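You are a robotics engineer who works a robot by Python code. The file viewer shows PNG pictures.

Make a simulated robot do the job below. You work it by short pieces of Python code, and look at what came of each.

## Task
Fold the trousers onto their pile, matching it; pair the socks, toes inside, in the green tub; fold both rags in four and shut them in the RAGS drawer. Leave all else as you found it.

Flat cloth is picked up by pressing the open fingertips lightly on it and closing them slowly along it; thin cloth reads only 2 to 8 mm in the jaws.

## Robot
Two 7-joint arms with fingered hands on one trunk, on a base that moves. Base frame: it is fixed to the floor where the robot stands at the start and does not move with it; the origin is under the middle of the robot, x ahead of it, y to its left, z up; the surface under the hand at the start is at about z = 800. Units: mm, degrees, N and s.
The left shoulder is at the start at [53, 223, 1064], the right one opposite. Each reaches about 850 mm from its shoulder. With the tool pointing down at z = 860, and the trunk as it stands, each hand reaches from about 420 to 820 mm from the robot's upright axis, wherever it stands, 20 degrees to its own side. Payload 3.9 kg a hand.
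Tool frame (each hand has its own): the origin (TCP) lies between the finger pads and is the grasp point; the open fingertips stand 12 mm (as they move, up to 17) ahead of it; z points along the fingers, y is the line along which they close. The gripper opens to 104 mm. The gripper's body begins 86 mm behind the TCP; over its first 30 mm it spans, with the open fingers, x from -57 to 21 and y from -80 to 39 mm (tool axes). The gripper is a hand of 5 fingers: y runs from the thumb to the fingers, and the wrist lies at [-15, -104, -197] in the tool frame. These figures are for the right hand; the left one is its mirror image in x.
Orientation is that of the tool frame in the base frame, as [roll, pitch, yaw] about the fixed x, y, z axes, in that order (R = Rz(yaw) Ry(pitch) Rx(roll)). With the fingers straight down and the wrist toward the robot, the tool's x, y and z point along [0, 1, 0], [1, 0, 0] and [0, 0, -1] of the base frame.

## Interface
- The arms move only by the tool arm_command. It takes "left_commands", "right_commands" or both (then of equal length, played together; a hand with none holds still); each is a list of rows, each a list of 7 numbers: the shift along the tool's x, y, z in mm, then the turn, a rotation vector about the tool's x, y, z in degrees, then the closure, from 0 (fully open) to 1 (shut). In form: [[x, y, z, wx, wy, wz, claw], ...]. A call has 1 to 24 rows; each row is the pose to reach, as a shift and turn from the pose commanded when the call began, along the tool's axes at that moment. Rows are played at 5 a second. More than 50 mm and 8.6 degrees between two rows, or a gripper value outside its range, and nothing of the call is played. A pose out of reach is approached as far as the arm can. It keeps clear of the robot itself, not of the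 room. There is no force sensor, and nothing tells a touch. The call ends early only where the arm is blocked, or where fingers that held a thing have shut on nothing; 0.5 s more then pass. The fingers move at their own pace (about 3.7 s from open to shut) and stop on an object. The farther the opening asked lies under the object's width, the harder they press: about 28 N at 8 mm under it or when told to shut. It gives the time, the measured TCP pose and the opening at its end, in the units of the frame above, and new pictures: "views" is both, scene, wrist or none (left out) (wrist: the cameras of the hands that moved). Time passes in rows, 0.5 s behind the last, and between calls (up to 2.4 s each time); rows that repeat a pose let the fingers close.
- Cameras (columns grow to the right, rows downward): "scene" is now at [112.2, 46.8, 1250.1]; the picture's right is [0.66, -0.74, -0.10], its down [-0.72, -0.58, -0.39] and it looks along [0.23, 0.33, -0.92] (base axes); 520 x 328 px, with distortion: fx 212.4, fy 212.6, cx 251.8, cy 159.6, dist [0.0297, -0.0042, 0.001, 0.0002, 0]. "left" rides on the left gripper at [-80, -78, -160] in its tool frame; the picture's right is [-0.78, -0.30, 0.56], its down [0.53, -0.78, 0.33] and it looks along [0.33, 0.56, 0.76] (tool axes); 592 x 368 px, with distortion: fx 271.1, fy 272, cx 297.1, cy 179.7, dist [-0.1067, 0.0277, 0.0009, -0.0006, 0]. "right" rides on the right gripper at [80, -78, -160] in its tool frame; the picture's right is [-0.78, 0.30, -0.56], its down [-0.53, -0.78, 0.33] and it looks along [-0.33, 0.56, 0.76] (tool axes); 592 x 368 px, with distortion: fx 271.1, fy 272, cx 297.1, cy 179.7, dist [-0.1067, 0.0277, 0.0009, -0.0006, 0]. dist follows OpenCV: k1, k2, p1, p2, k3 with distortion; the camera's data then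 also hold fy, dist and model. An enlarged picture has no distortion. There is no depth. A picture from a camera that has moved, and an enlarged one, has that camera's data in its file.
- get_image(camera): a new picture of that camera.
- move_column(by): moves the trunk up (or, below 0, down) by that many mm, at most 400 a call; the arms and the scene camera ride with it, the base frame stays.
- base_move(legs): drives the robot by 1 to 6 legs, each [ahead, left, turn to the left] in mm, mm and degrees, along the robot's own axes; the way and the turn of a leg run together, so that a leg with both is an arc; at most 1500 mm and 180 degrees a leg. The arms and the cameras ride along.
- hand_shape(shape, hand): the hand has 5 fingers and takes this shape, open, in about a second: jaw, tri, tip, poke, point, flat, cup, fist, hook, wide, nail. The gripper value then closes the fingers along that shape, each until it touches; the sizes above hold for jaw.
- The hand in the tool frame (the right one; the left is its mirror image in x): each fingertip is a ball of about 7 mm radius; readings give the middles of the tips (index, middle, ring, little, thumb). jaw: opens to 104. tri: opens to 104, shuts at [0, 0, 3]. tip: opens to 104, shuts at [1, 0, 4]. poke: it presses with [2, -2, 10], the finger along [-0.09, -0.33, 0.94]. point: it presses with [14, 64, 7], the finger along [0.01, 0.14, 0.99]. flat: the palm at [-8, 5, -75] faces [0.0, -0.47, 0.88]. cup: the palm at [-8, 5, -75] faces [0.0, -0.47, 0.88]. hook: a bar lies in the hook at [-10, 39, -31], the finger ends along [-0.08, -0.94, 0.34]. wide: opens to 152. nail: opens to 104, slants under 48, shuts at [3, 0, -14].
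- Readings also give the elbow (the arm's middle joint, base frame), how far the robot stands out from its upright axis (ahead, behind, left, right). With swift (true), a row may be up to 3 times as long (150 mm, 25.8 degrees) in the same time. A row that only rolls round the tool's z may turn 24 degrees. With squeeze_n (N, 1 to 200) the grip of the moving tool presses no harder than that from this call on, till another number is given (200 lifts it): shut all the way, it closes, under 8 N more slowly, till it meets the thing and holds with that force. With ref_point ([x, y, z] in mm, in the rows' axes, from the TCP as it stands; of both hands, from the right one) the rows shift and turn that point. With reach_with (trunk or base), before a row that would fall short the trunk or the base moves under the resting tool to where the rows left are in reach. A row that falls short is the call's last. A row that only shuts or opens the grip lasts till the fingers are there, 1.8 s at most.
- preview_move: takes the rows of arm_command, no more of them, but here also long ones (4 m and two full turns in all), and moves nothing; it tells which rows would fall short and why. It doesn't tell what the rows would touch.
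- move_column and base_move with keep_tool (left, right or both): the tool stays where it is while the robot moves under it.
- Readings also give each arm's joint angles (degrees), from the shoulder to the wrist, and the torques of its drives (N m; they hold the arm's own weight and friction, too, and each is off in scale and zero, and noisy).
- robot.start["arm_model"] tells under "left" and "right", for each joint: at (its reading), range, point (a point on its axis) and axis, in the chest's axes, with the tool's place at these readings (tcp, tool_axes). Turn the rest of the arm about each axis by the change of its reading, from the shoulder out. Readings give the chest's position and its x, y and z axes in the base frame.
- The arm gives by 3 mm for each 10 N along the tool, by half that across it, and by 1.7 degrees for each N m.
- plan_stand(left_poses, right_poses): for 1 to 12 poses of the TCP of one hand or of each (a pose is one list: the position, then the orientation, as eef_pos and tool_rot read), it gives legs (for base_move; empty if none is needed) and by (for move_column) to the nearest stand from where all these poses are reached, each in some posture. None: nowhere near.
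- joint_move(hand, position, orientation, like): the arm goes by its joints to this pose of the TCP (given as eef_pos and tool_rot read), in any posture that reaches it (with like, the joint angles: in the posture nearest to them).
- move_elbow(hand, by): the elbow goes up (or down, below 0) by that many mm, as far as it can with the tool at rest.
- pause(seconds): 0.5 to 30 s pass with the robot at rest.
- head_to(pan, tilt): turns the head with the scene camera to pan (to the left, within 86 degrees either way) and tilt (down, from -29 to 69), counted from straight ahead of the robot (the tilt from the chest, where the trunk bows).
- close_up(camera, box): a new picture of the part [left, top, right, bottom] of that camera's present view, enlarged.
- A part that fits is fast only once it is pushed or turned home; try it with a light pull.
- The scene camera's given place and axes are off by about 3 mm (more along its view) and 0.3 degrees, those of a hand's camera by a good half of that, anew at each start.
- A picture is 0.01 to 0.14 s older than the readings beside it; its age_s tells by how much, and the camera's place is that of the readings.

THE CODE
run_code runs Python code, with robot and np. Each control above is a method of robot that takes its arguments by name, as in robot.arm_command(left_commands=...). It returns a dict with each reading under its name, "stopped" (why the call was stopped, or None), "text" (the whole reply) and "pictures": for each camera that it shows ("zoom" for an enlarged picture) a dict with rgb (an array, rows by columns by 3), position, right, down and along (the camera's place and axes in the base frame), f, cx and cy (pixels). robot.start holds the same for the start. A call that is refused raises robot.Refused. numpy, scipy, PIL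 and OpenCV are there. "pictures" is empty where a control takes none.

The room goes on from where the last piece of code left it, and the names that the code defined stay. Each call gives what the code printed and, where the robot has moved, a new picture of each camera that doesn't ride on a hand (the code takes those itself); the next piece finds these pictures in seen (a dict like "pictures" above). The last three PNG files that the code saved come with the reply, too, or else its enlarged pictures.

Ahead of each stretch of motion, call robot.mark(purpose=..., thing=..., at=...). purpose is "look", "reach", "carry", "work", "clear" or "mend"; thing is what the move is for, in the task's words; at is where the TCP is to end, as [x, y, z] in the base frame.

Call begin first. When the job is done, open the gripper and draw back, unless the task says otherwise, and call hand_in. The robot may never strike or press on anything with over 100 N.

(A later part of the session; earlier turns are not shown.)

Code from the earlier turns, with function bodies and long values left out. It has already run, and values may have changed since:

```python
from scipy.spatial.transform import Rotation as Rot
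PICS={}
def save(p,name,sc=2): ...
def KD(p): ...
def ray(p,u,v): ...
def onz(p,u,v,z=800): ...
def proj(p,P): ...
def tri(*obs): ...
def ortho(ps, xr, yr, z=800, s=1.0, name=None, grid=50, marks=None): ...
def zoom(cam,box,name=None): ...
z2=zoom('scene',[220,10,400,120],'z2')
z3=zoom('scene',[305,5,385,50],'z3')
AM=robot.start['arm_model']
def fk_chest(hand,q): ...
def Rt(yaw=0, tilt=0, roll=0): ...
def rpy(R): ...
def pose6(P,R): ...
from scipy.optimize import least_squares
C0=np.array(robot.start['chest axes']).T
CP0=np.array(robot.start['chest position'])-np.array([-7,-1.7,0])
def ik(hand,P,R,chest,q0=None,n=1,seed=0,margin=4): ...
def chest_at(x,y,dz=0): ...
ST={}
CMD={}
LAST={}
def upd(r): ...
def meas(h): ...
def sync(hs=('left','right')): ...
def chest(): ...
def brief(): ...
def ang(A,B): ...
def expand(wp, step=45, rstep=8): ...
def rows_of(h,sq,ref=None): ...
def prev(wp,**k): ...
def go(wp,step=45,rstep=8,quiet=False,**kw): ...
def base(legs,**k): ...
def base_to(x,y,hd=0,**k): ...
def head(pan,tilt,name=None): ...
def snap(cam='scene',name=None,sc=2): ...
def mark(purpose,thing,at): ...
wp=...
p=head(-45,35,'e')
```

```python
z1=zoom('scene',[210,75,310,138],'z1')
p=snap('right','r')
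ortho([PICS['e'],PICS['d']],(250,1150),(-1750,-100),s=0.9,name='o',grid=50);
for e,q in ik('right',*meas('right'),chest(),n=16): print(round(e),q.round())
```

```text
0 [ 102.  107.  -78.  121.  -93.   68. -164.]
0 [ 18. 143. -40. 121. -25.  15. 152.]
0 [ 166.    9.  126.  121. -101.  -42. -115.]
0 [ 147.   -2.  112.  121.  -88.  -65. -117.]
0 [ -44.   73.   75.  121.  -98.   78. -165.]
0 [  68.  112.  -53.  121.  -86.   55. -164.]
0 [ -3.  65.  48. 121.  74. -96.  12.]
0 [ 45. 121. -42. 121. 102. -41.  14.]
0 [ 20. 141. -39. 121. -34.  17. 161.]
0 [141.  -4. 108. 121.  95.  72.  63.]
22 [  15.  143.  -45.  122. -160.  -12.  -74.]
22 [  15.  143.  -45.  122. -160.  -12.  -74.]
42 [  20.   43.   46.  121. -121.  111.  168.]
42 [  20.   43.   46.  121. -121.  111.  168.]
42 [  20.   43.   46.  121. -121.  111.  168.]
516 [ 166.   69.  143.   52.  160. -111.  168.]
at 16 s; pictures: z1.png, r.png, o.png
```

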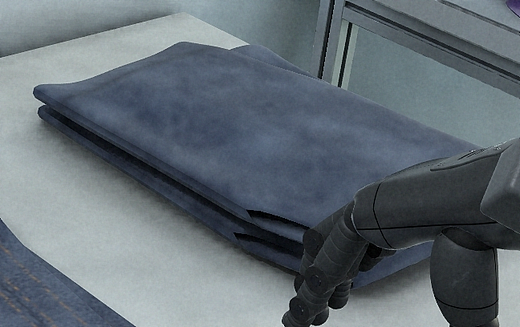

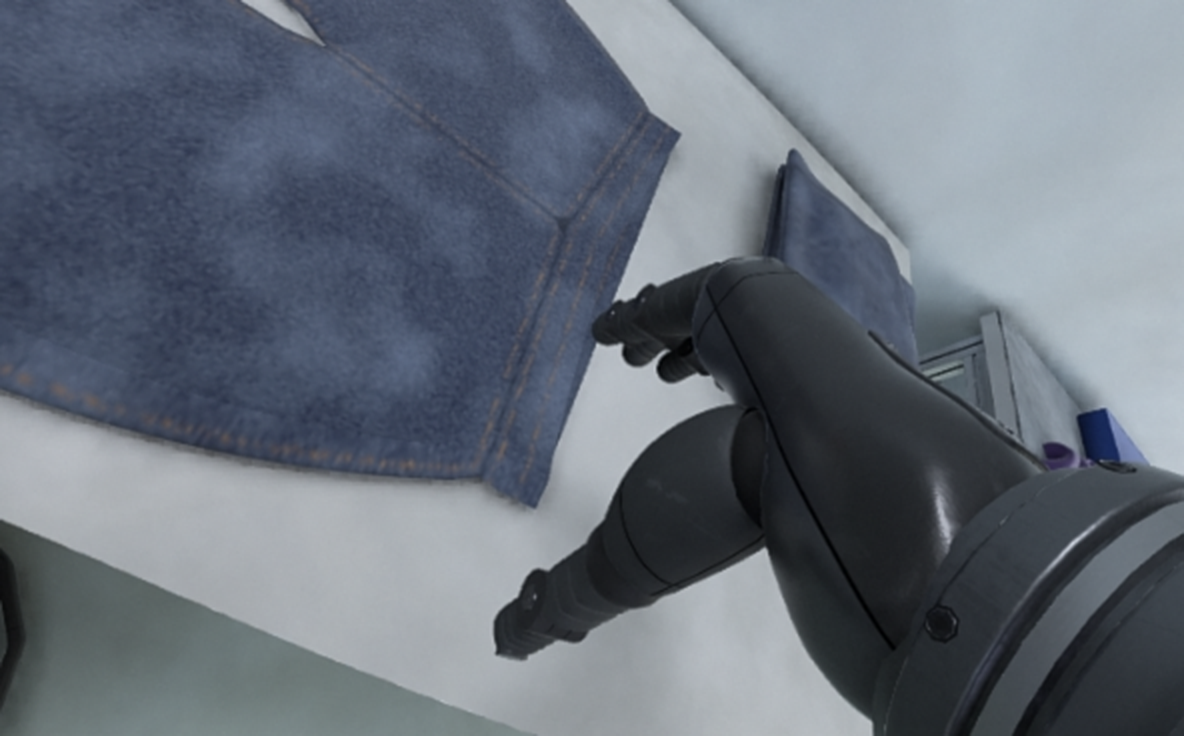

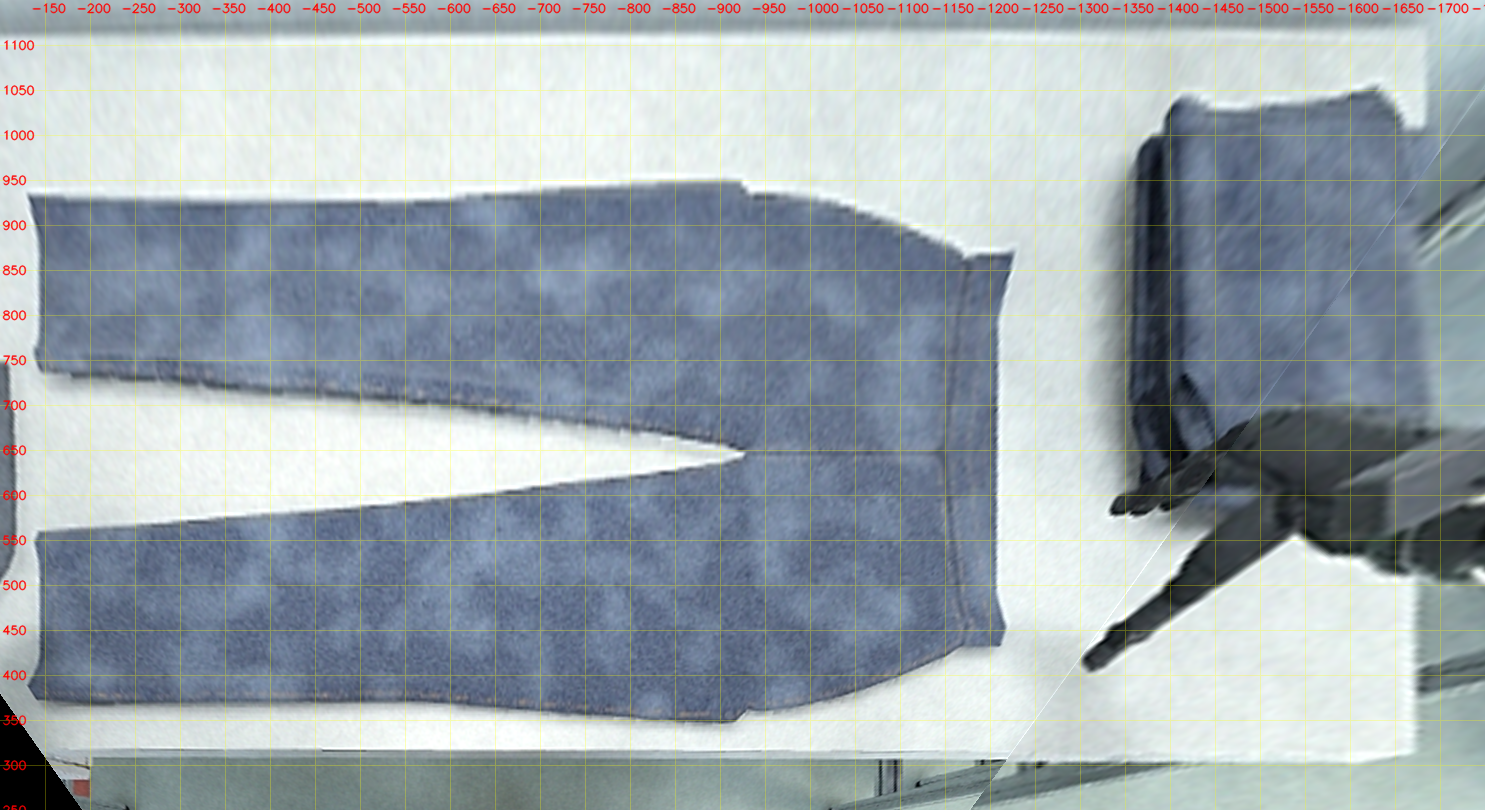

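```python
print(tri((z3,222,182),(z1,247,213)), tri((z2,231,18),(z1,35,92)), tri((z2,285,1),(z1,183,42)))
mark('reach','trousers, outer edge of the near leg',[438,-1125,815])
r=upd(robot.joint_move(hand='right',position=[430,-1125,930],orientation=rpy(Rt(0)),like=[-3,65,48,121,74,-96,12])); sync(); brief()
head(0,50)
go([{'left':([400,-195,850],Rt(0),0.3),'right':([438,-1125,850],Rt(0),0.3),'n':5}])
print(ST['left_fingertips'],ST['right_fingertips'],ST['left_joint torques'],ST['right_joint torques'])
snap('left','l');snap('right','r');
```

```text
(array([  665.42292228, -1324.35663006,   852.75713796]), [1.4, 1.4]) (array([  933.09953347, -1321.55582187,   849.49375301]), [1.7, 1.7]) (array([  918.99667217, -1491.35205051,   864.27989629]), [0.6, 0.6])
t 22.3 stopped None base [35.3, -672.4, 0.4] chest [44.3, -673.9, 1070.2]
  left [398.4, -202.8, 941.7] [-179.9, 0.1, 90.3] w 103.6 cmd [ 398.4 -202.8  941.7] 0.0 q [4, 62, 44, 121, 72, -100, 10] elb [85.0, -154.0, 924.0]
  right [430.2, -1125.1, 929.9] [-180.0, 0.0, 90.1] w 103.9 cmd [  430.2 -1125.1   929.9] 0.0 q [-5, 70, 41, 120, 74, -87, 17] elb [79.0, -1210.0, 967.0]
NOTE ["left joints allow a turn about the tool's z of: [120.0, -80.0]", "right joints allow a turn about the tool's z of: [70.0, -190.0]"]
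t 25.3 stopped None base [35.3, -672.4, 0.4] chest [44.1, -673.9, 1070.2]
  left [399.5, -194.6, 849.7] [-179.9, 0.1, 90.3] w 68.2 cmd [ 400. -195.  850.] 0.3 q [-4, 50, 43, 121, 62, -92, 2] elb [53.0, -191.0, 867.0]
  right [438.0, -1124.8, 850.1] [-180.0, 0.0, 90.1] w 64.8 cmd [  438. -1125.   850.] 0.3 q [-9, 63, 34, 120, 64, -78, 14] elb [61.0, -1194.0, 929.0]
[[-6.1, 42.3, 3.6], [10.6, 43.0, 3.9], [27.2, 43.7, -0.6], [42.5, 41.9, -12.5], [0.2, -38.1, 2.9]] [[6.0, 39.9, 3.8], [-10.8, 42.1, 4.5], [-27.6, 44.5, -0.1], [-41.7, 46.9, -14.1], [0.0, -34.7, 2.8]] [6.72, 8.3, 4.92, 2.78, 0.12, 0.8, 0.17] [5.11, 12.11, 6.86, 3.05, -0.29, 0.86, 0.09]
at 25 s; pictures: scene, l.png, r.png
```

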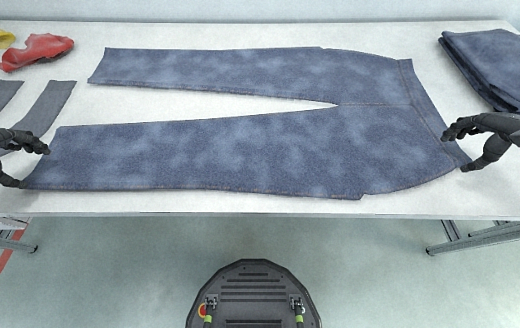

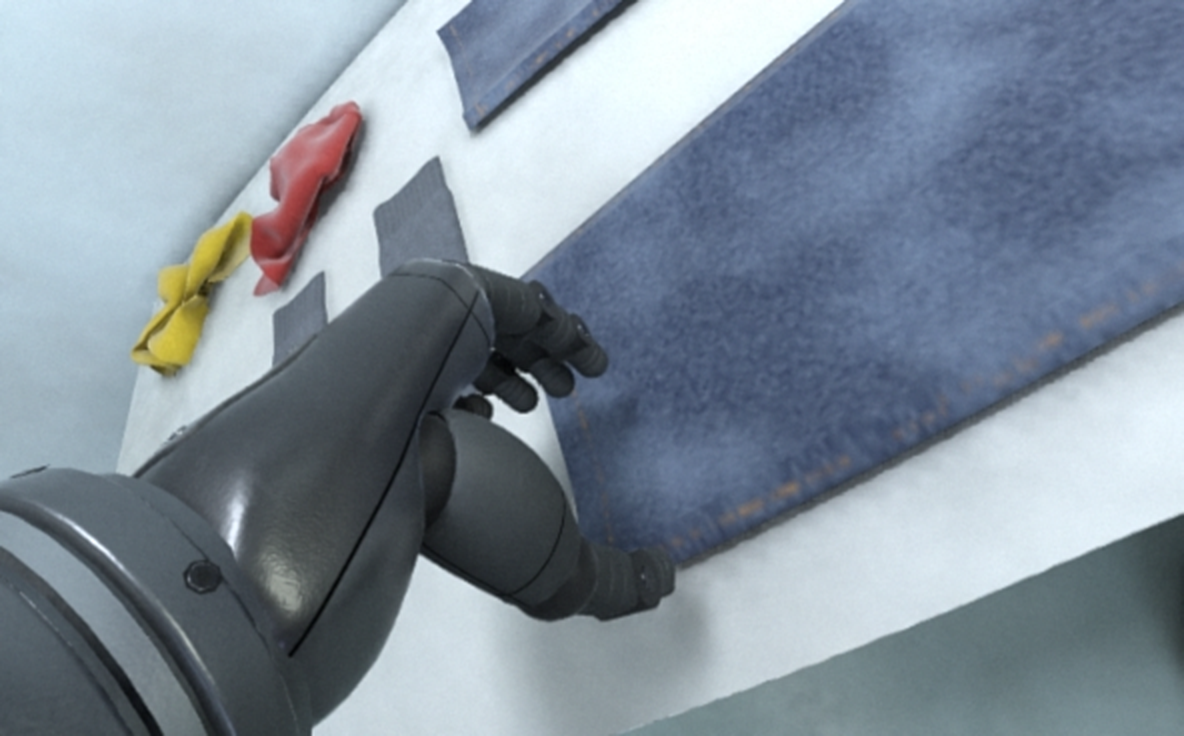

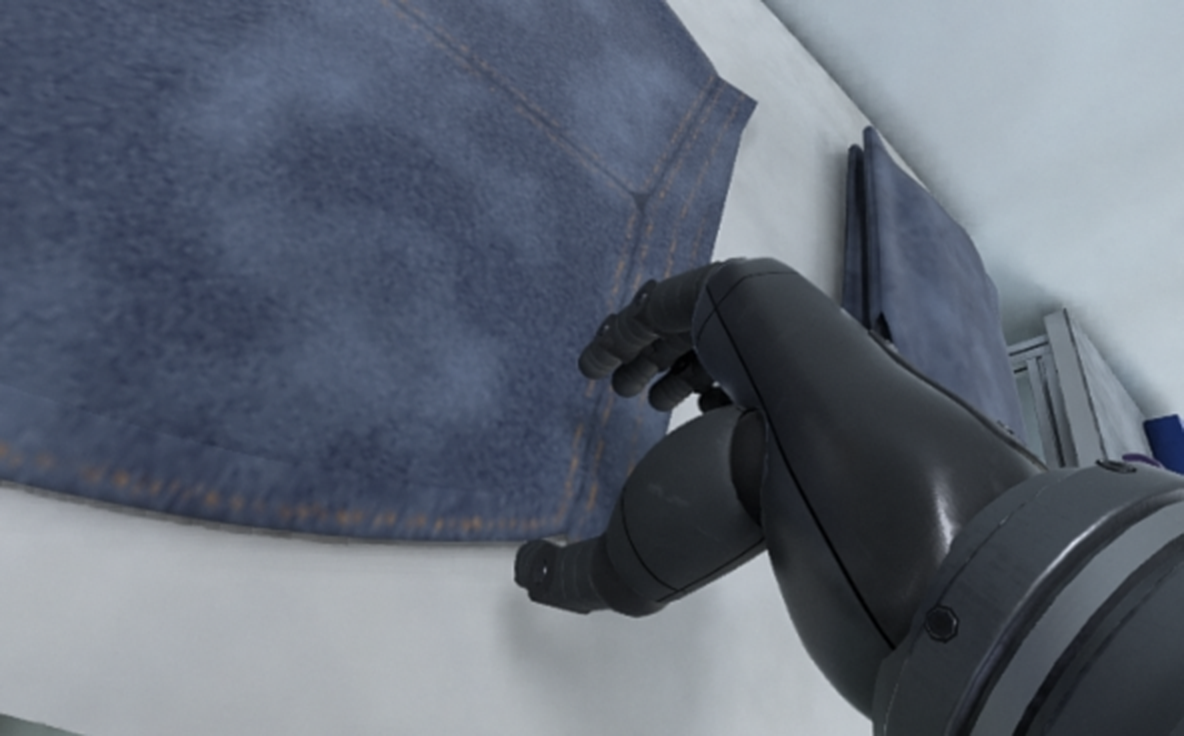

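```python
def force(h,tau0,q0=None):
    # rough tool force from the change of joint torques
    q=ST[h+'_joint angles']; p,Rm,pts,ax=fk_chest(h,q); C=chest()[1]
    J=np.cross(ax,(p-pts)/1000)@C.T
    return -np.linalg.lstsq(J,np.array(ST[h+'_joint torques'])-np.array(tau0),rcond=None)[0]
print(onz(PICS['l'],400,252,803),onz(PICS['r'],200,270,803),onz(PICS['r'],284,266,803))
T0={h:ST[h+'_joint torques'] for h in('left','right')}
go([{'left':([400,-195,820],),'right':([438,-1125,820],),'n':2},{'left':([400,-195,811],),'right':([438,-1125,811],),'n':3}])
for h in T0: print(h,force(h,T0[h]).round(1),ST[h+'_fingertips'])
zl=zoom('left',[230,130,400,320],'zl');zr=zoom('right',[200,130,370,320],'zr')
```

```text
[ 366.88943884 -240.47417234  803.        ] [  395.61972631 -1089.67358151   803.        ] [  428.30933507 -1153.45956742   803.        ]
NOTE ["left joints allow a turn about the tool's z of: [190.0, -70.0]", "right joints allow a turn about the tool's z of: [80.0, -190.0]"]
t 26.9 stopped None base [35.3, -672.4, 0.4] chest [43.1, -674.1, 1070.4]
  left [399.7, -194.8, 813.1] [179.6, 0.0, 90.2] w 73.8 cmd [ 400. -195.  811.] 0.3 q [-7, 46, 41, 120, 58, -87, -2] elb [39.0, -207.0, 850.0]
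  right [438.2, -1124.9, 813.5] [179.6, 0.0, 90.1] w 73.5 cmd [  438. -1125.   811.] 0.3 q [-11, 60, 31, 120, 60, -74, 12] elb [51.0, -1185.0, 912.0]
left [3.6 0.6 4. ] [[-5.8, 44.2, 4.7], [10.9, 42.7, 3.1], [27.2, 43.7, -0.6], [41.8, 43.4, -12.5], [-0.2, -43.7, 2.5]]
right [-0.1 -1.1  3.8] [[7.0, 42.7, 4.0], [-11.0, 43.8, 4.3], [-27.6, 44.5, -0.1], [-41.7, 46.9, -14.1], [0.2, -43.9, 3.0]]
at 27 s; pictures: scene, zl.png, zr.png
```

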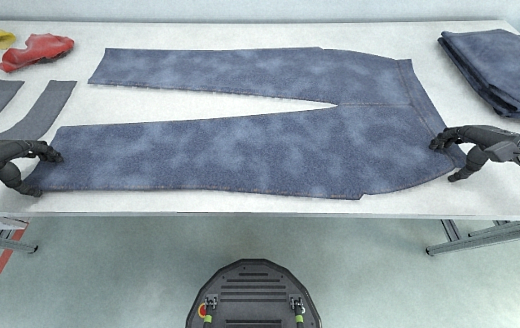

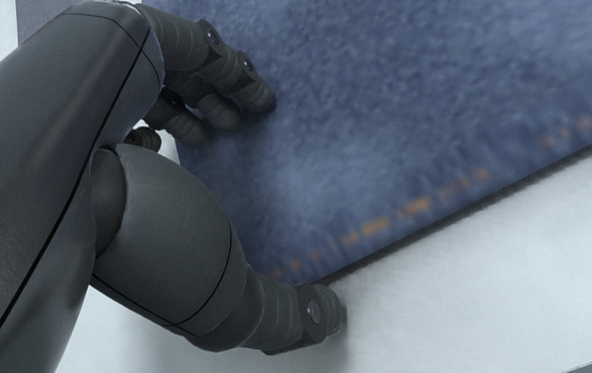

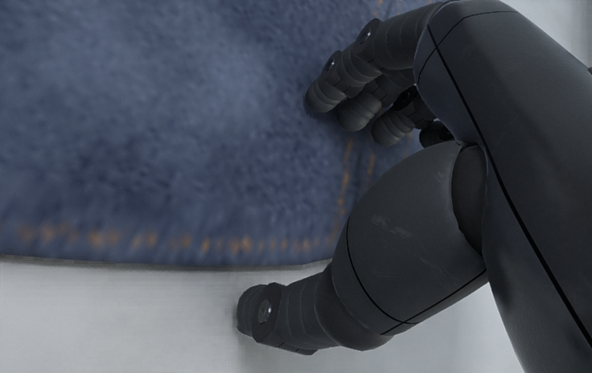

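```python
go([{'left':([400,-195,810],None,0.36),'right':([438,-1125,810],None,0.36)},{'left':(None,None,1.0),'right':(None,None,1.0),'n':13},{'n':2}])
for h in T0: print(h,force(h,T0[h]).round(1),ST[h+'_fingertips'])
zl=zoom('left',[200,130,400,320],'zl');zr=zoom('right',[200,130,400,320],'zr')
```

```text
NOTE ["left joints allow a turn about the tool's z of: [190.0, -70.0]", "right joints allow a turn about the tool's z of: [80.0, -190.0]", 'stopped in row 6 (right hand): the held thing left the tool; the commanded pose is now the measured one']
!!! stopped stopped in row 6 (right hand): the held thing left the tool; the commanded pose is now the measured one err 4.1
t 31.9 stopped stopped in row 6 (right hand): the held thing left the tool; the commanded pose is now the measured one base [35.3, -672.4, 0.4] chest [43.8, -673.9, 1070.1]
  left [400.6, -194.8, 813.2] [179.3, 0.1, 90.2] w 29.7 cmd [ 400. -195.  810.] 1.0 q [-7, 46, 41, 120, 58, -86, -2] elb [39.0, -207.0, 849.0]
  right [438.0, -1124.7, 814.1] [179.3, 0.2, 90.3] w 43.8 cmd [  438. -1125.   810.] 1.0 q [-11, 59, 31, 120, 60, -74, 12] elb [50.0, -1184.0, 911.0]
left [6.6 0.2 0.9] [[-5.9, 22.4, 2.8], [11.8, 22.2, 3.0], [27.3, 18.0, -0.1], [43.2, 19.4, -12.0], [0.1, -17.4, 2.4]]
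right [-0.9 -1.8  2.9] [[6.0, 31.0, 4.5], [-11.3, 29.0, 3.8], [-26.3, 28.1, -0.7], [-43.6, 28.9, -11.9], [-0.3, -28.9, 3.3]]
at 32 s; pictures: scene, zl.png, zr.png
```

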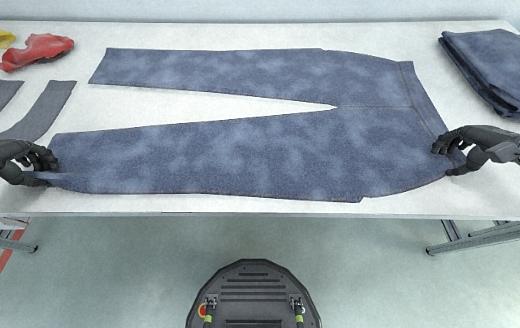

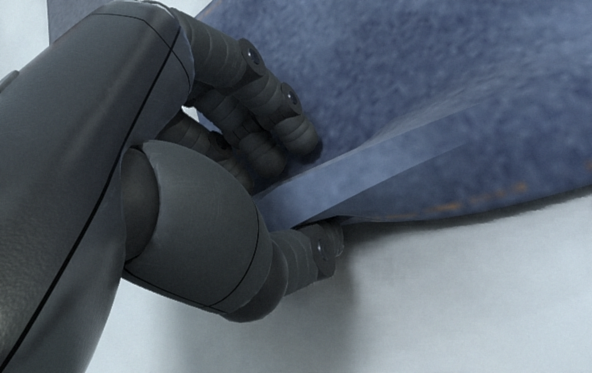

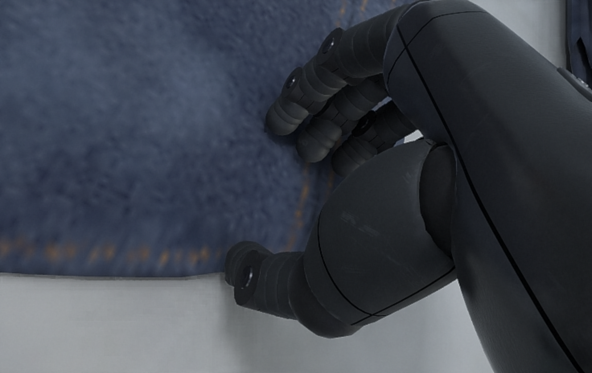

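```python
def go(wp,step=45,rstep=8,quiet=False,**kw):
    seq=expand(wp,step,rstep); n=len(next(iter(seq.values())))
    nch=int(np.ceil(n/24)); cuts=[int(round(i*n/nch)) for i in range(nch+1)]
    for i,j in zip(cuts[:-1],cuts[1:]):
        r=upd(robot.arm_command(**{h+'_commands':rows_of(h,seq[h][i:j]) for h in seq},**kw))
        for h in seq: CMD[h]=list(seq[h][j-1])
        err=max(np.linalg.norm(meas(h)[0]-CMD[h][0]) for h in seq)
        extra=[l for l in r['text'].split('\n') if not any(l.startswith(k) for k in('time','left_','right_','trunk travel','robot x','stands out','chest ','head pan','left joints allow','right joints allow'))]
        if extra: print('NOTE',extra)
        if r['stopped'] or err>15:
            print('!!! stopped; err',round(err,1),'chunk',i,j); brief(); sync(list(seq)); return False
    if not quiet: brief()
    return True
CMD['left'][2]=0.74; CMD['right'][2]=0.62
go([{'left':([400,-195,811],Rt(0),0.8),'right':([438,-1125,810.5],Rt(0),0.68)},{'left':(None,None,1.0),'right':(None,None,1.0),'n':6},{'n':2}])
for h in T0: print(h,force(h,T0[h]).round(1),ST[h+'_fingertips'])
zl=zoom('left',[200,130,400,320],'zl');zr=zoom('right',[200,130,400,320],'zr')
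```

```text
t 63.1 stopped None base [35.3, -672.4, 0.4] chest [43.0, -674.0, 1070.3]
  left [400.0, -195.9, 813.9] [-180.0, 0.1, 90.2] w 1.4 cmd [ 400. -195.  811.] 1.0 q [-6, 46, 40, 120, 58, -87, -1] elb [41.0, -205.0, 851.0]
  right [438.7, -1125.3, 813.5] [179.7, 0.2, 89.7] w 42.3 cmd [  438.  -1125.    810.5] 1.0 q [-11, 60, 30, 120, 60, -74, 13] elb [52.0, -1186.0, 913.0]
left [ 4.7 -1.3  6.6] [[-4.3, 8.9, 4.2], [9.9, 6.8, 3.2], [27.1, 1.8, -0.3], [43.5, 5.4, -12.4], [1.0, -6.7, 1.7]]
right [ 2.1 -0.6  6.6] [[5.1, 27.6, 3.1], [-11.3, 29.0, 3.8], [-26.3, 28.1, -0.7], [-43.6, 28.9, -11.9], [-0.3, -28.9, 3.3]]
at 63 s; pictures: scene, zl.png, zr.png
```

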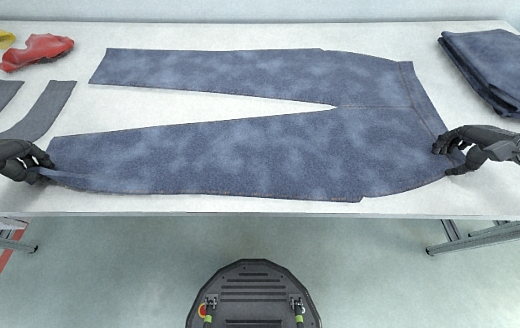

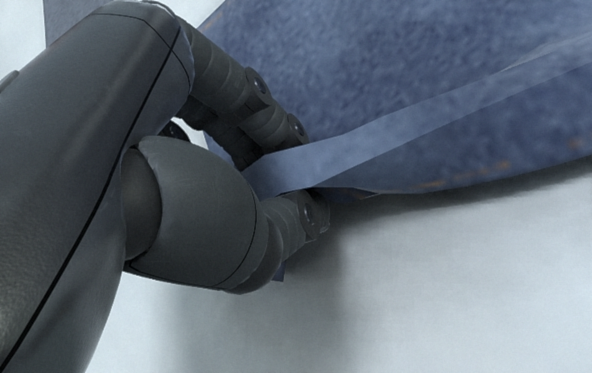

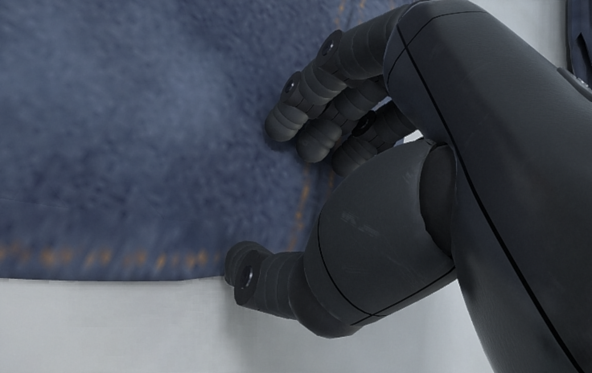

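```python
snap('right','r'); print(onz(PICS['r'],200,276,803),onz(PICS['r'],250,275,803))
mark('mend','trousers, outer edge near the waist',[452,-1120,811])
go([{'right':([444,-1122,822],Rt(0),0.3)},{'right':([452,-1120,823],Rt(0),0.0),'n':2},{'n':1,'right':(None,None,0.0)}])
go([{'right':([452,-1120,811],),'n':3}])
print(force('right',T0['right']).round(1),ST['right_fingertips'])
zr=zoom('right',[180,130,400,350],'zr')
```

```text
[  387.45375647 -1083.4186028    803.        ] [  401.12338235 -1112.89943863   803.        ]
t 64.4 stopped None base [35.3, -672.4, 0.4] chest [43.6, -674.8, 1070.3]
  left [400.2, -196.1, 813.9] [-179.9, 0.0, 90.2] w 1.4 cmd [ 400. -195.  811.] 1.0 q [-6, 46, 40, 120, 58, -87, -1] elb [41.0, -205.0, 852.0]
  right [452.1, -1120.9, 821.7] [-179.6, 0.1, 89.7] w 102.9 cmd [  452. -1120.   823.] 0.0 q [-7, 64, 26, 118, 61, -74, 16] elb [68.0, -1194.0, 927.0]
t 65.4 stopped None base [35.3, -672.4, 0.4] chest [42.9, -674.3, 1070.4]
  left [400.0, -196.0, 813.9] [-179.9, 0.0, 90.2] w 1.4 cmd [ 400. -195.  811.] 1.0 q [-6, 46, 40, 120, 58, -87, -1] elb [41.0, -205.0, 852.0]
  right [452.3, -1120.6, 813.2] [179.8, 0.2, 89.7] w 96.9 cmd [  452. -1120.   811.] 0.0 q [-7, 62, 26, 118, 59, -73, 15] elb [65.0, -1191.0, 921.0]
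[-2.5 -1.9  4.9] [[6.3, 57.7, 2.4], [-11.4, 59.0, 3.3], [-27.1, 59.7, 0.1], [-43.0, 54.7, -18.0], [-0.1, -60.3, 0.3]]
at 66 s; pictures: scene, r.png, zr.png
```

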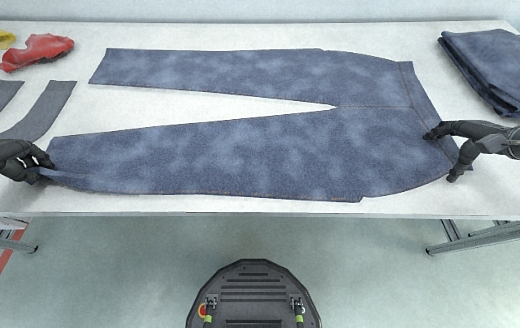

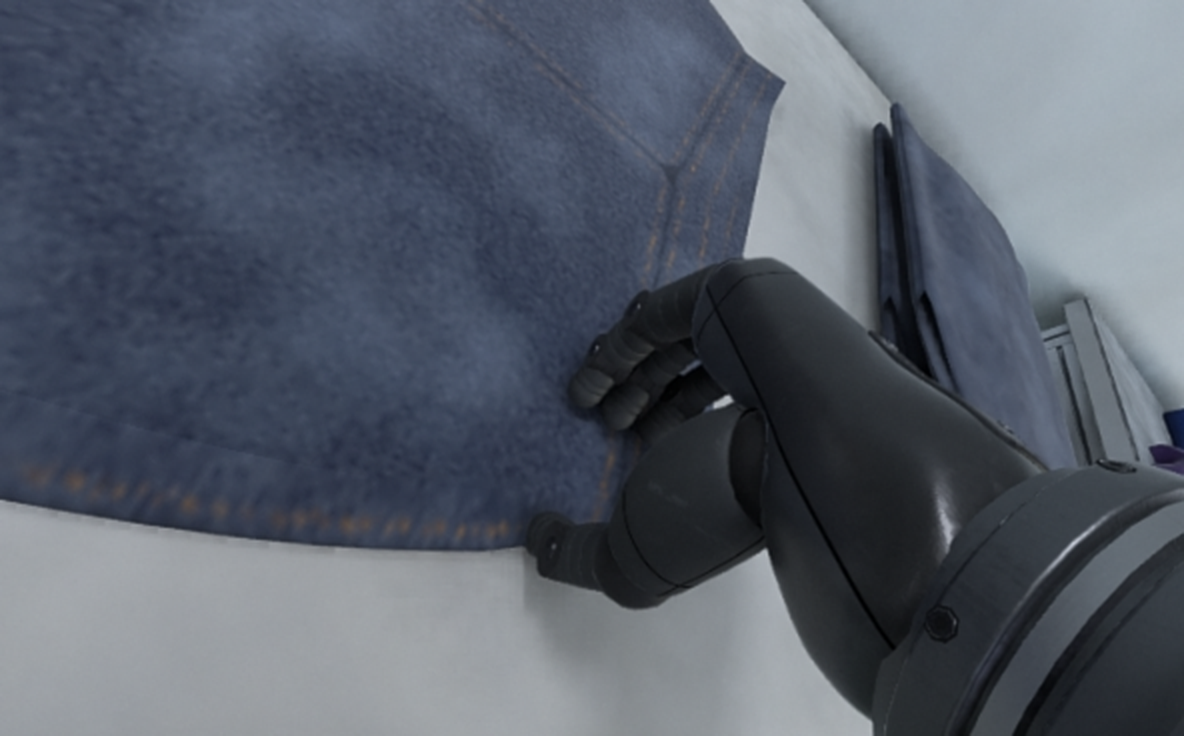

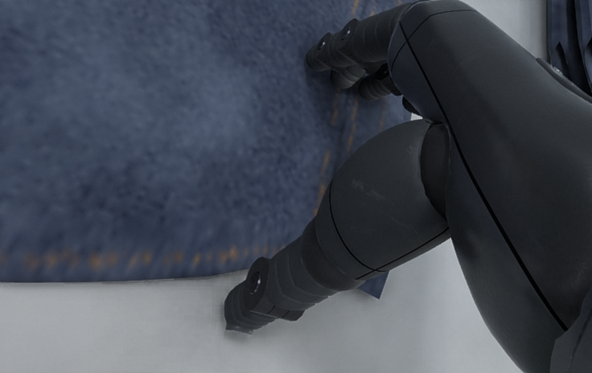

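```python
go([{'right':([452,-1120,810.5],None,1.0)},{'right':(None,None,1.0),'n':2}])
print(force('right',T0['right']).round(1),ST['right_fingertips'])
zr=zoom('right',[180,130,400,350],'zr')
```

```text
t 71.4 stopped None base [35.3, -672.4, 0.4] chest [43.1, -673.9, 1070.3]
  left [400.0, -195.9, 813.9] [-180.0, 0.1, 90.2] w 1.4 cmd [ 400. -195.  811.] 1.0 q [-6, 46, 40, 120, 58, -87, -1] elb [41.0, -205.0, 851.0]
  right [453.0, -1118.9, 813.5] [179.6, -0.1, 90.0] w 17.8 cmd [  452.  -1120.    810.5] 1.0 q [-7, 62, 26, 118, 60, -72, 15] elb [64.0, -1190.0, 920.0]
[1.9 1.  6.1] [[6.4, 19.2, 2.4], [-10.3, 30.1, 3.1], [-27.5, 19.0, -0.3], [-42.9, 24.2, -11.5], [1.1, 2.8, -1.0]]
at 72 s; pictures: scene, zr.png
```

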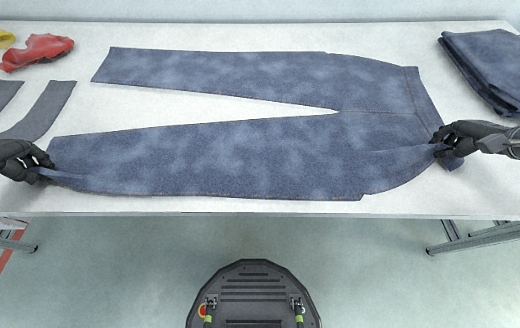

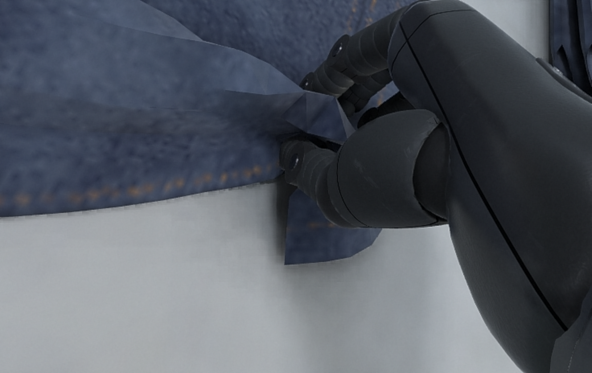

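```python
p=snap('scene'); ortho(p,(250,1150),(-1450,-50),z=804,s=0.9,name='o',grid=50)
mark('work','trousers, fold leg onto leg',[630,-1120,1000])
go([{'left':([415,-195,850],),'right':([468,-1120,845],),'step':20},{'left':([470,-195,935],),'right':([510,-1120,905],),'step':30}])
snap('scene','s'); snap('right','r');
```

```text
t 73.4 stopped None base [35.3, -672.4, 0.4] chest [45.5, -673.8, 1070.1]
  left [472.1, -195.4, 933.3] [-179.4, 0.1, 90.2] w 1.4 cmd [ 470. -195.  935.] 1.0 q [20, 70, 19, 109, 70, -89, 11] elb [121.0, -141.0, 962.0]
  right [511.8, -1119.6, 901.5] [-179.4, -0.3, 90.0] w 15.0 cmd [  510. -1120.   905.] 1.0 q [30, 76, -5, 108, 71, -76, 20] elb [134.0, -1215.0, 999.0]
at 75 s; pictures: scene, o.png, s.png, r.png
```

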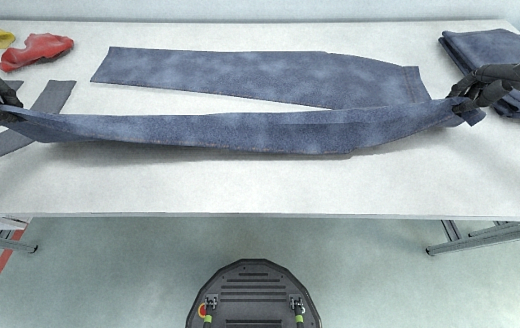

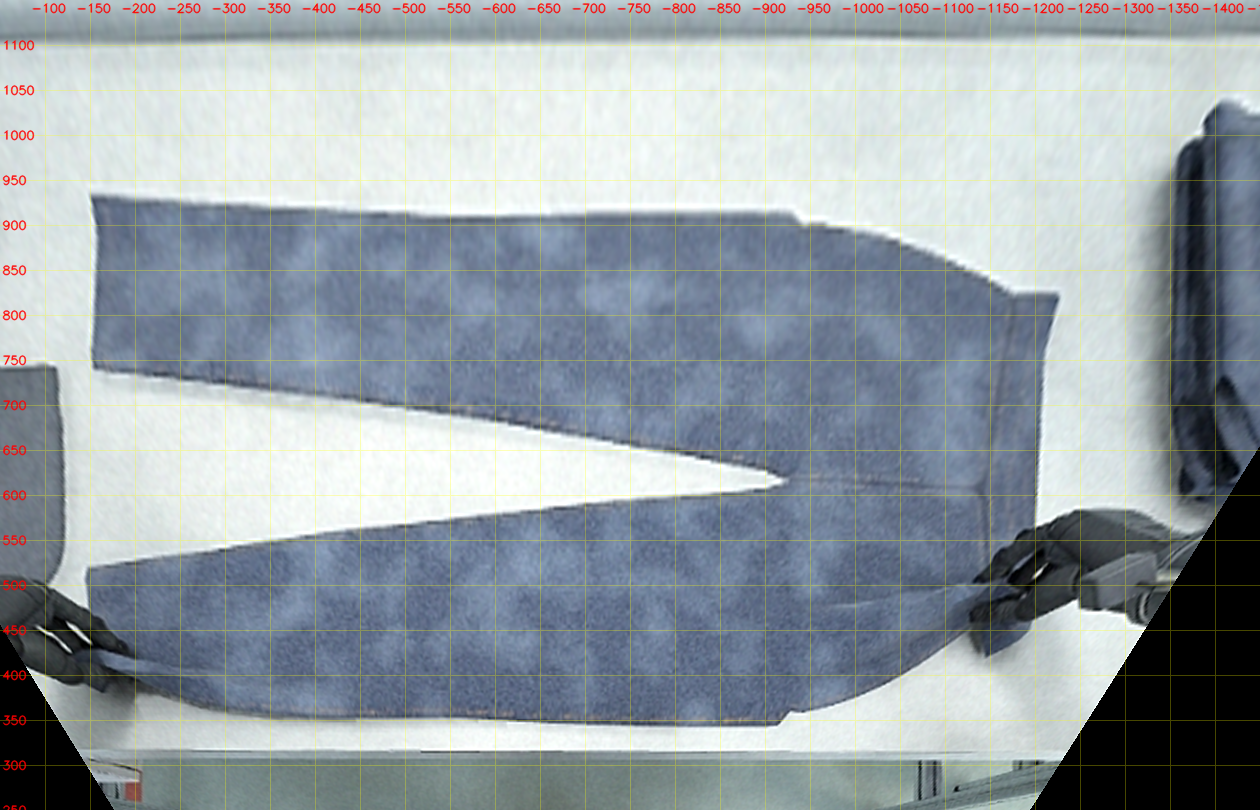

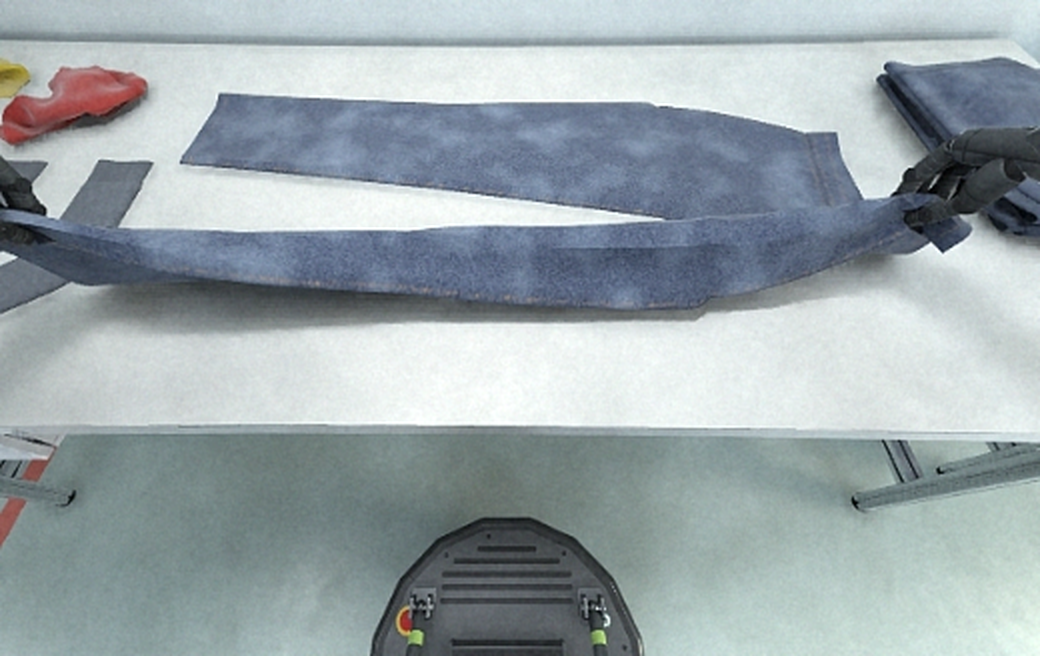

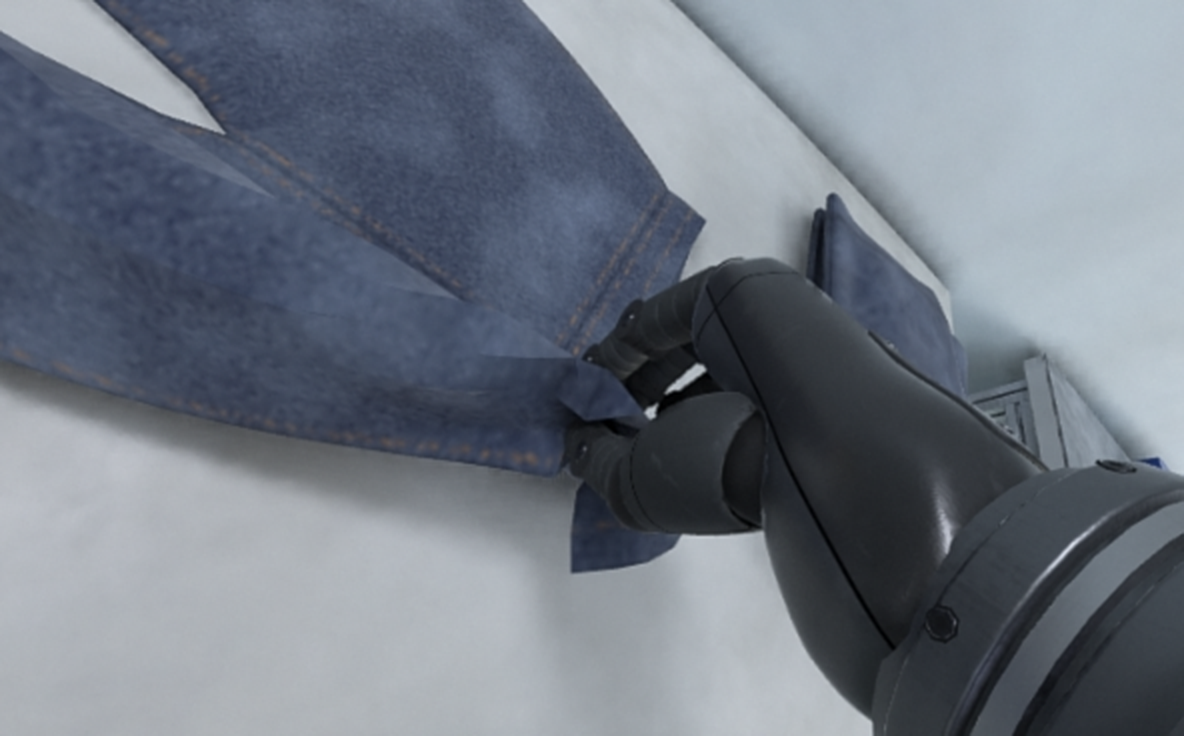

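```python
mark('work','trousers, fold leg onto leg',[728,-1120,835])
go([{'left':([555,-198,990],),'right':([520,-1120,915],),'step':35}])
base([[140,0,0]])
snap('scene','s')
wp=[{'left':([770,-202,935],),'right':([690,-1120,890],),'step':30},{'left':([852,-203,845],),'right':([728,-1120,845],),'step':30}]
prev(wp)
```

```text
t 76.0 stopped None base [35.3, -672.4, 0.4] chest [46.5, -674.1, 1069.6]
  left [558.0, -198.8, 987.4] [-179.3, 0.1, 90.2] w 1.4 cmd [ 555. -198.  990.] 1.0 q [64, 62, -15, 90, 64, -96, 7] elb [224.0, -164.0, 990.0]
  right [522.2, -1119.6, 911.7] [-179.5, -0.3, 89.9] w 15.0 cmd [  520. -1120.   915.] 1.0 q [37, 74, -8, 106, 70, -79, 18] elb [150.0, -1210.0, 991.0]
t 78.1 stopped None base [174.2, -672.4, 0.1] chest [186.2, -673.1, 1069.6]
  left [698.2, -198.1, 986.4] [-179.3, 0.1, 90.2] w 1.4 cmd [ 698.2 -198.1  986.4] 1.0 q [64, 62, -15, 90, 64, -96, 7] elb [363.0, -163.0, 990.0]
  right [661.8, -1118.9, 911.1] [-179.4, -0.3, 89.9] w 15.0 cmd [  661.8 -1118.9   911.1] 1.0 q [37, 74, -8, 106, 70, -79, 18] elb [289.0, -1209.0, 991.0]
8 rows: every row is in reach
left fingertips at the last pose, as now bent (base frame): [[859.0, -207.0, 842.0], [857.0, -193.0, 843.0], [852.0, -176.0, 846.0], [855.0, -160.0, 858.0], [843.0, -202.0, 844.0]]
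right fingertips at the last pose, as now bent (base frame): [[748.0, -1113.0, 842.0], [750.0, -1131.0, 843.0], [746.0, -1148.0, 846.0], [748.0, -1163.0, 858.0], [733.0, -1119.0, 847.0]]
at 80 s; pictures: scene, s.png
```

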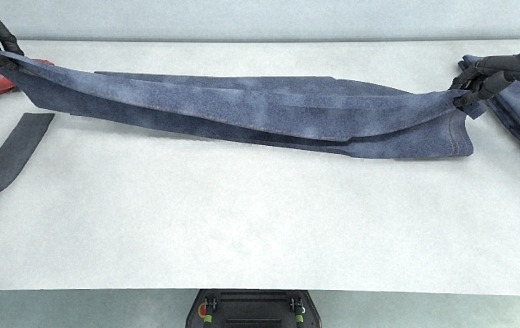

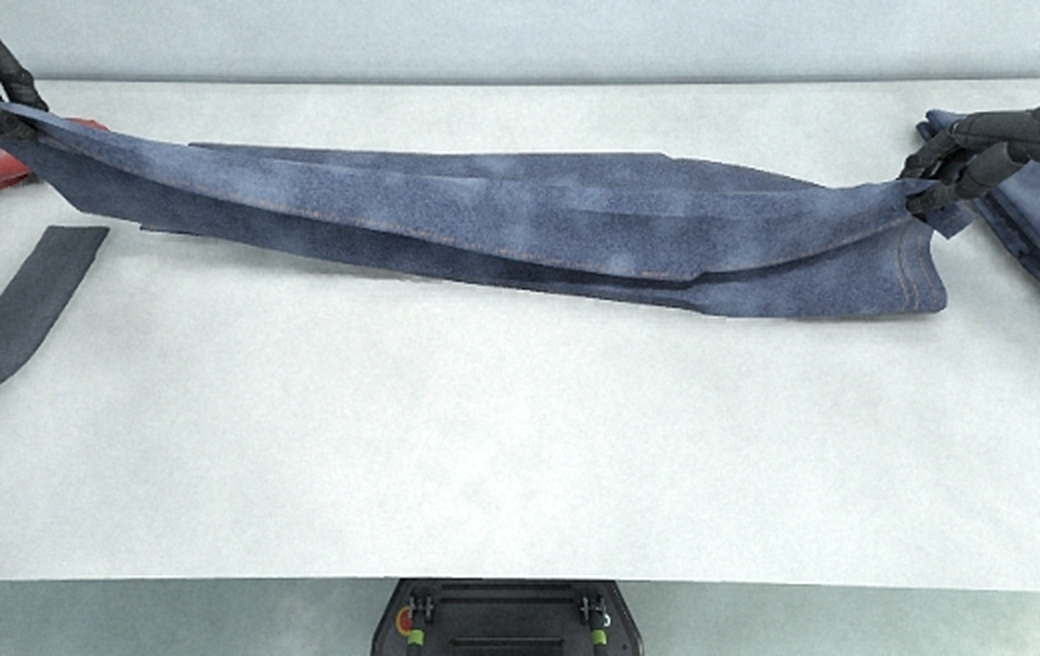

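```python
wp=[{'left':([775,-202,935],Rt(0,-5)),'right':([692,-1120,892],Rt(0,-12)),'step':30},{'left':([852,-203,840],Rt(0,-10)),'right':([722,-1120,842],Rt(0,-25)),'step':30}]
r=prev(wp)
if 'every row' in r['text']: go(wp)
p=snap('scene','s'); snap('left','l'); snap('right','r');
```

```text
9 rows: every row is in reach
left fingertips at the last pose, as now bent (base frame): [[858.0, -207.0, 836.0], [856.0, -193.0, 837.0], [852.0, -176.0, 841.0], [857.0, -160.0, 852.0], [843.0, -202.0, 840.0]]
right fingertips at the last pose, as now bent (base frame): [[738.0, -1113.0, 830.0], [740.0, -1131.0, 830.0], [738.0, -1148.0, 835.0], [745.0, -1163.0, 845.0], [726.0, -1119.0, 841.0]]
t 83.4 stopped None base [174.2, -672.4, 0.1] chest [186.4, -673.4, 1069.6]
  left [851.6, -203.1, 840.8] [-170.1, 0.2, 89.8] w 1.4 cmd [ 852. -203.  840.] 1.0 q [83, 34, -31, 32, 47, -76, -15] elb [494.0, -275.0, 1007.0]
  right [720.1, -1120.1, 842.9] [-155.2, 0.3, 90.1] w 15.0 cmd [  722. -1120.   842.] 1.0 q [67, 50, -32, 71, 57, -100, 4] elb [421.0, -1139.0, 965.0]
at 83 s; pictures: scene, s.png, l.png, r.png
```

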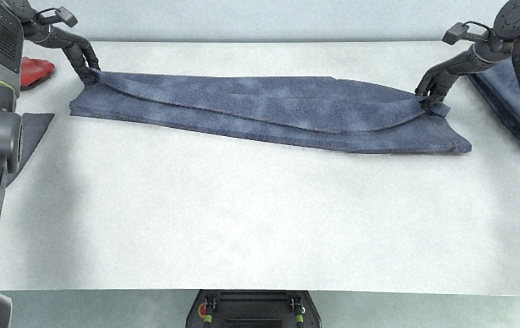

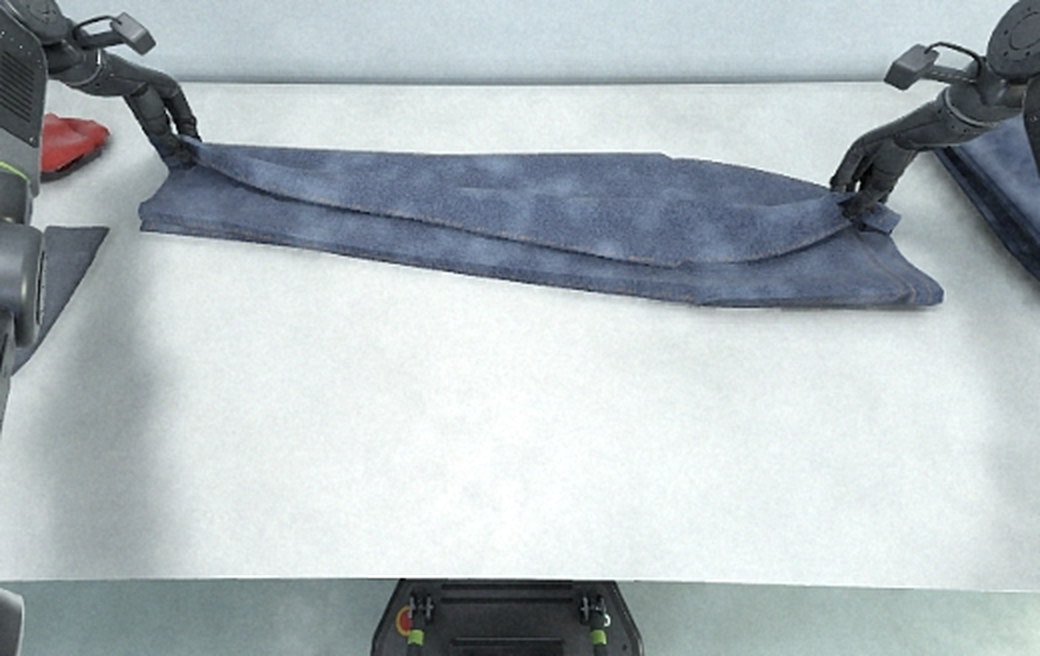

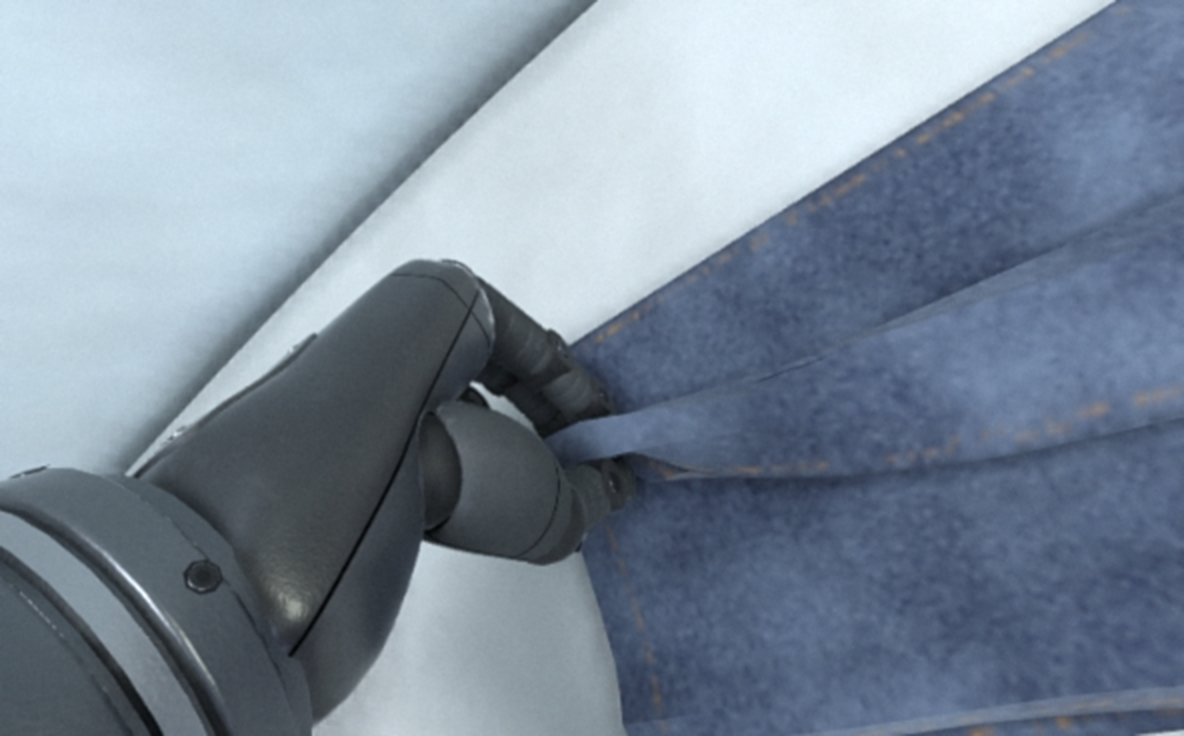

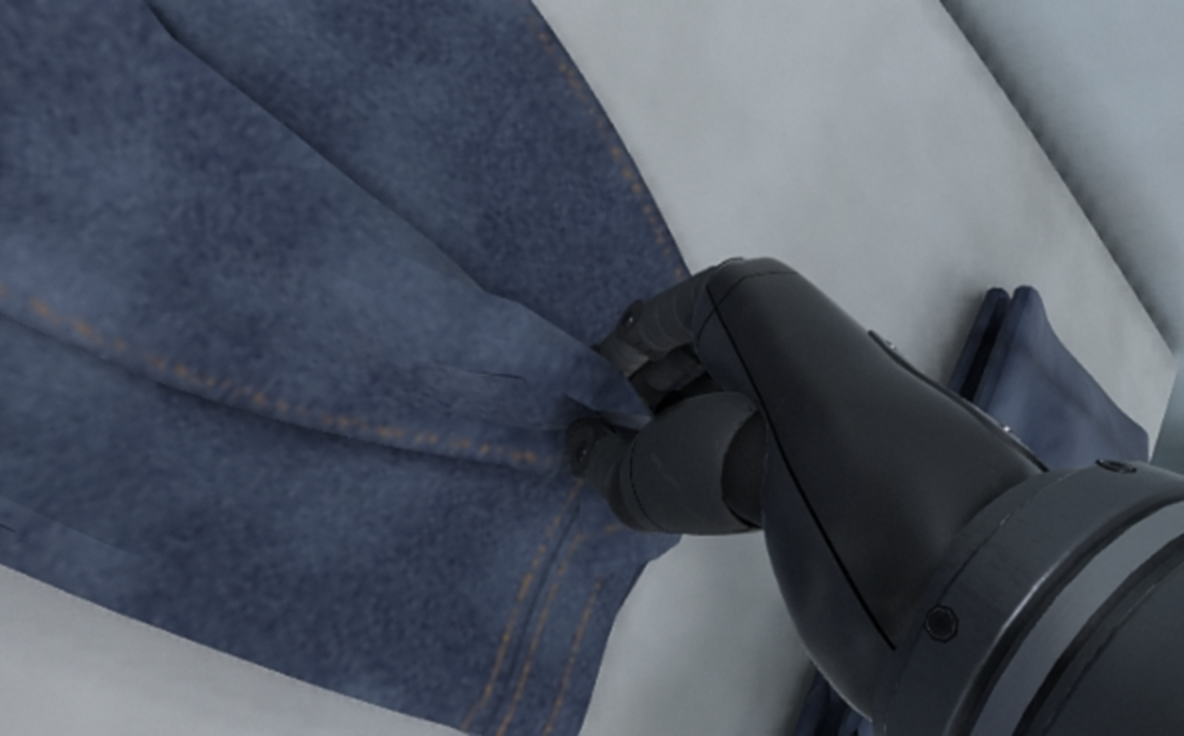

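```python
wp=[{'left':([875,-203,838],Rt(0,5),0.4),'right':([750,-1120,832],Rt(0,-12),0.3),'n':3},{'left':(None,None,0.4),'n':1}]
r=prev(wp)
if 'every row' in r['text']: go(wp)
p=snap('scene','s'); snap('left','l'); snap('right','r');
```

```text
4 rows: every row is in reach
left fingertips at the last pose, as now bent (base frame): [[882.0, -207.0, 836.0], [880.0, -193.0, 836.0], [875.0, -176.0, 839.0], [877.0, -160.0, 852.0], [866.0, -202.0, 837.0]]
right fingertips at the last pose, as now bent (base frame): [[768.0, -1113.0, 825.0], [771.0, -1131.0, 825.0], [767.0, -1148.0, 829.0], [772.0, -1163.0, 840.0], [755.0, -1119.0, 834.0]]
t 85.4 stopped None base [174.2, -672.4, 0.1] chest [186.3, -673.2, 1069.6]
  left [873.7, -203.2, 838.8] [174.9, -0.2, 90.1] w 61.2 cmd [ 875. -203.  838.] 0.4 q [71, 39, -26, 49, 49, -64, -10] elb [461.0, -250.0, 960.0]
  right [748.2, -1120.5, 833.2] [-167.9, 0.2, 90.1] w 72.4 cmd [  750. -1120.   832.] 0.3 q [60, 52, -28, 77, 56, -86, 6] elb [399.0, -1148.0, 949.0]
at 85 s; pictures: scene, s.png, l.png, r.png
```

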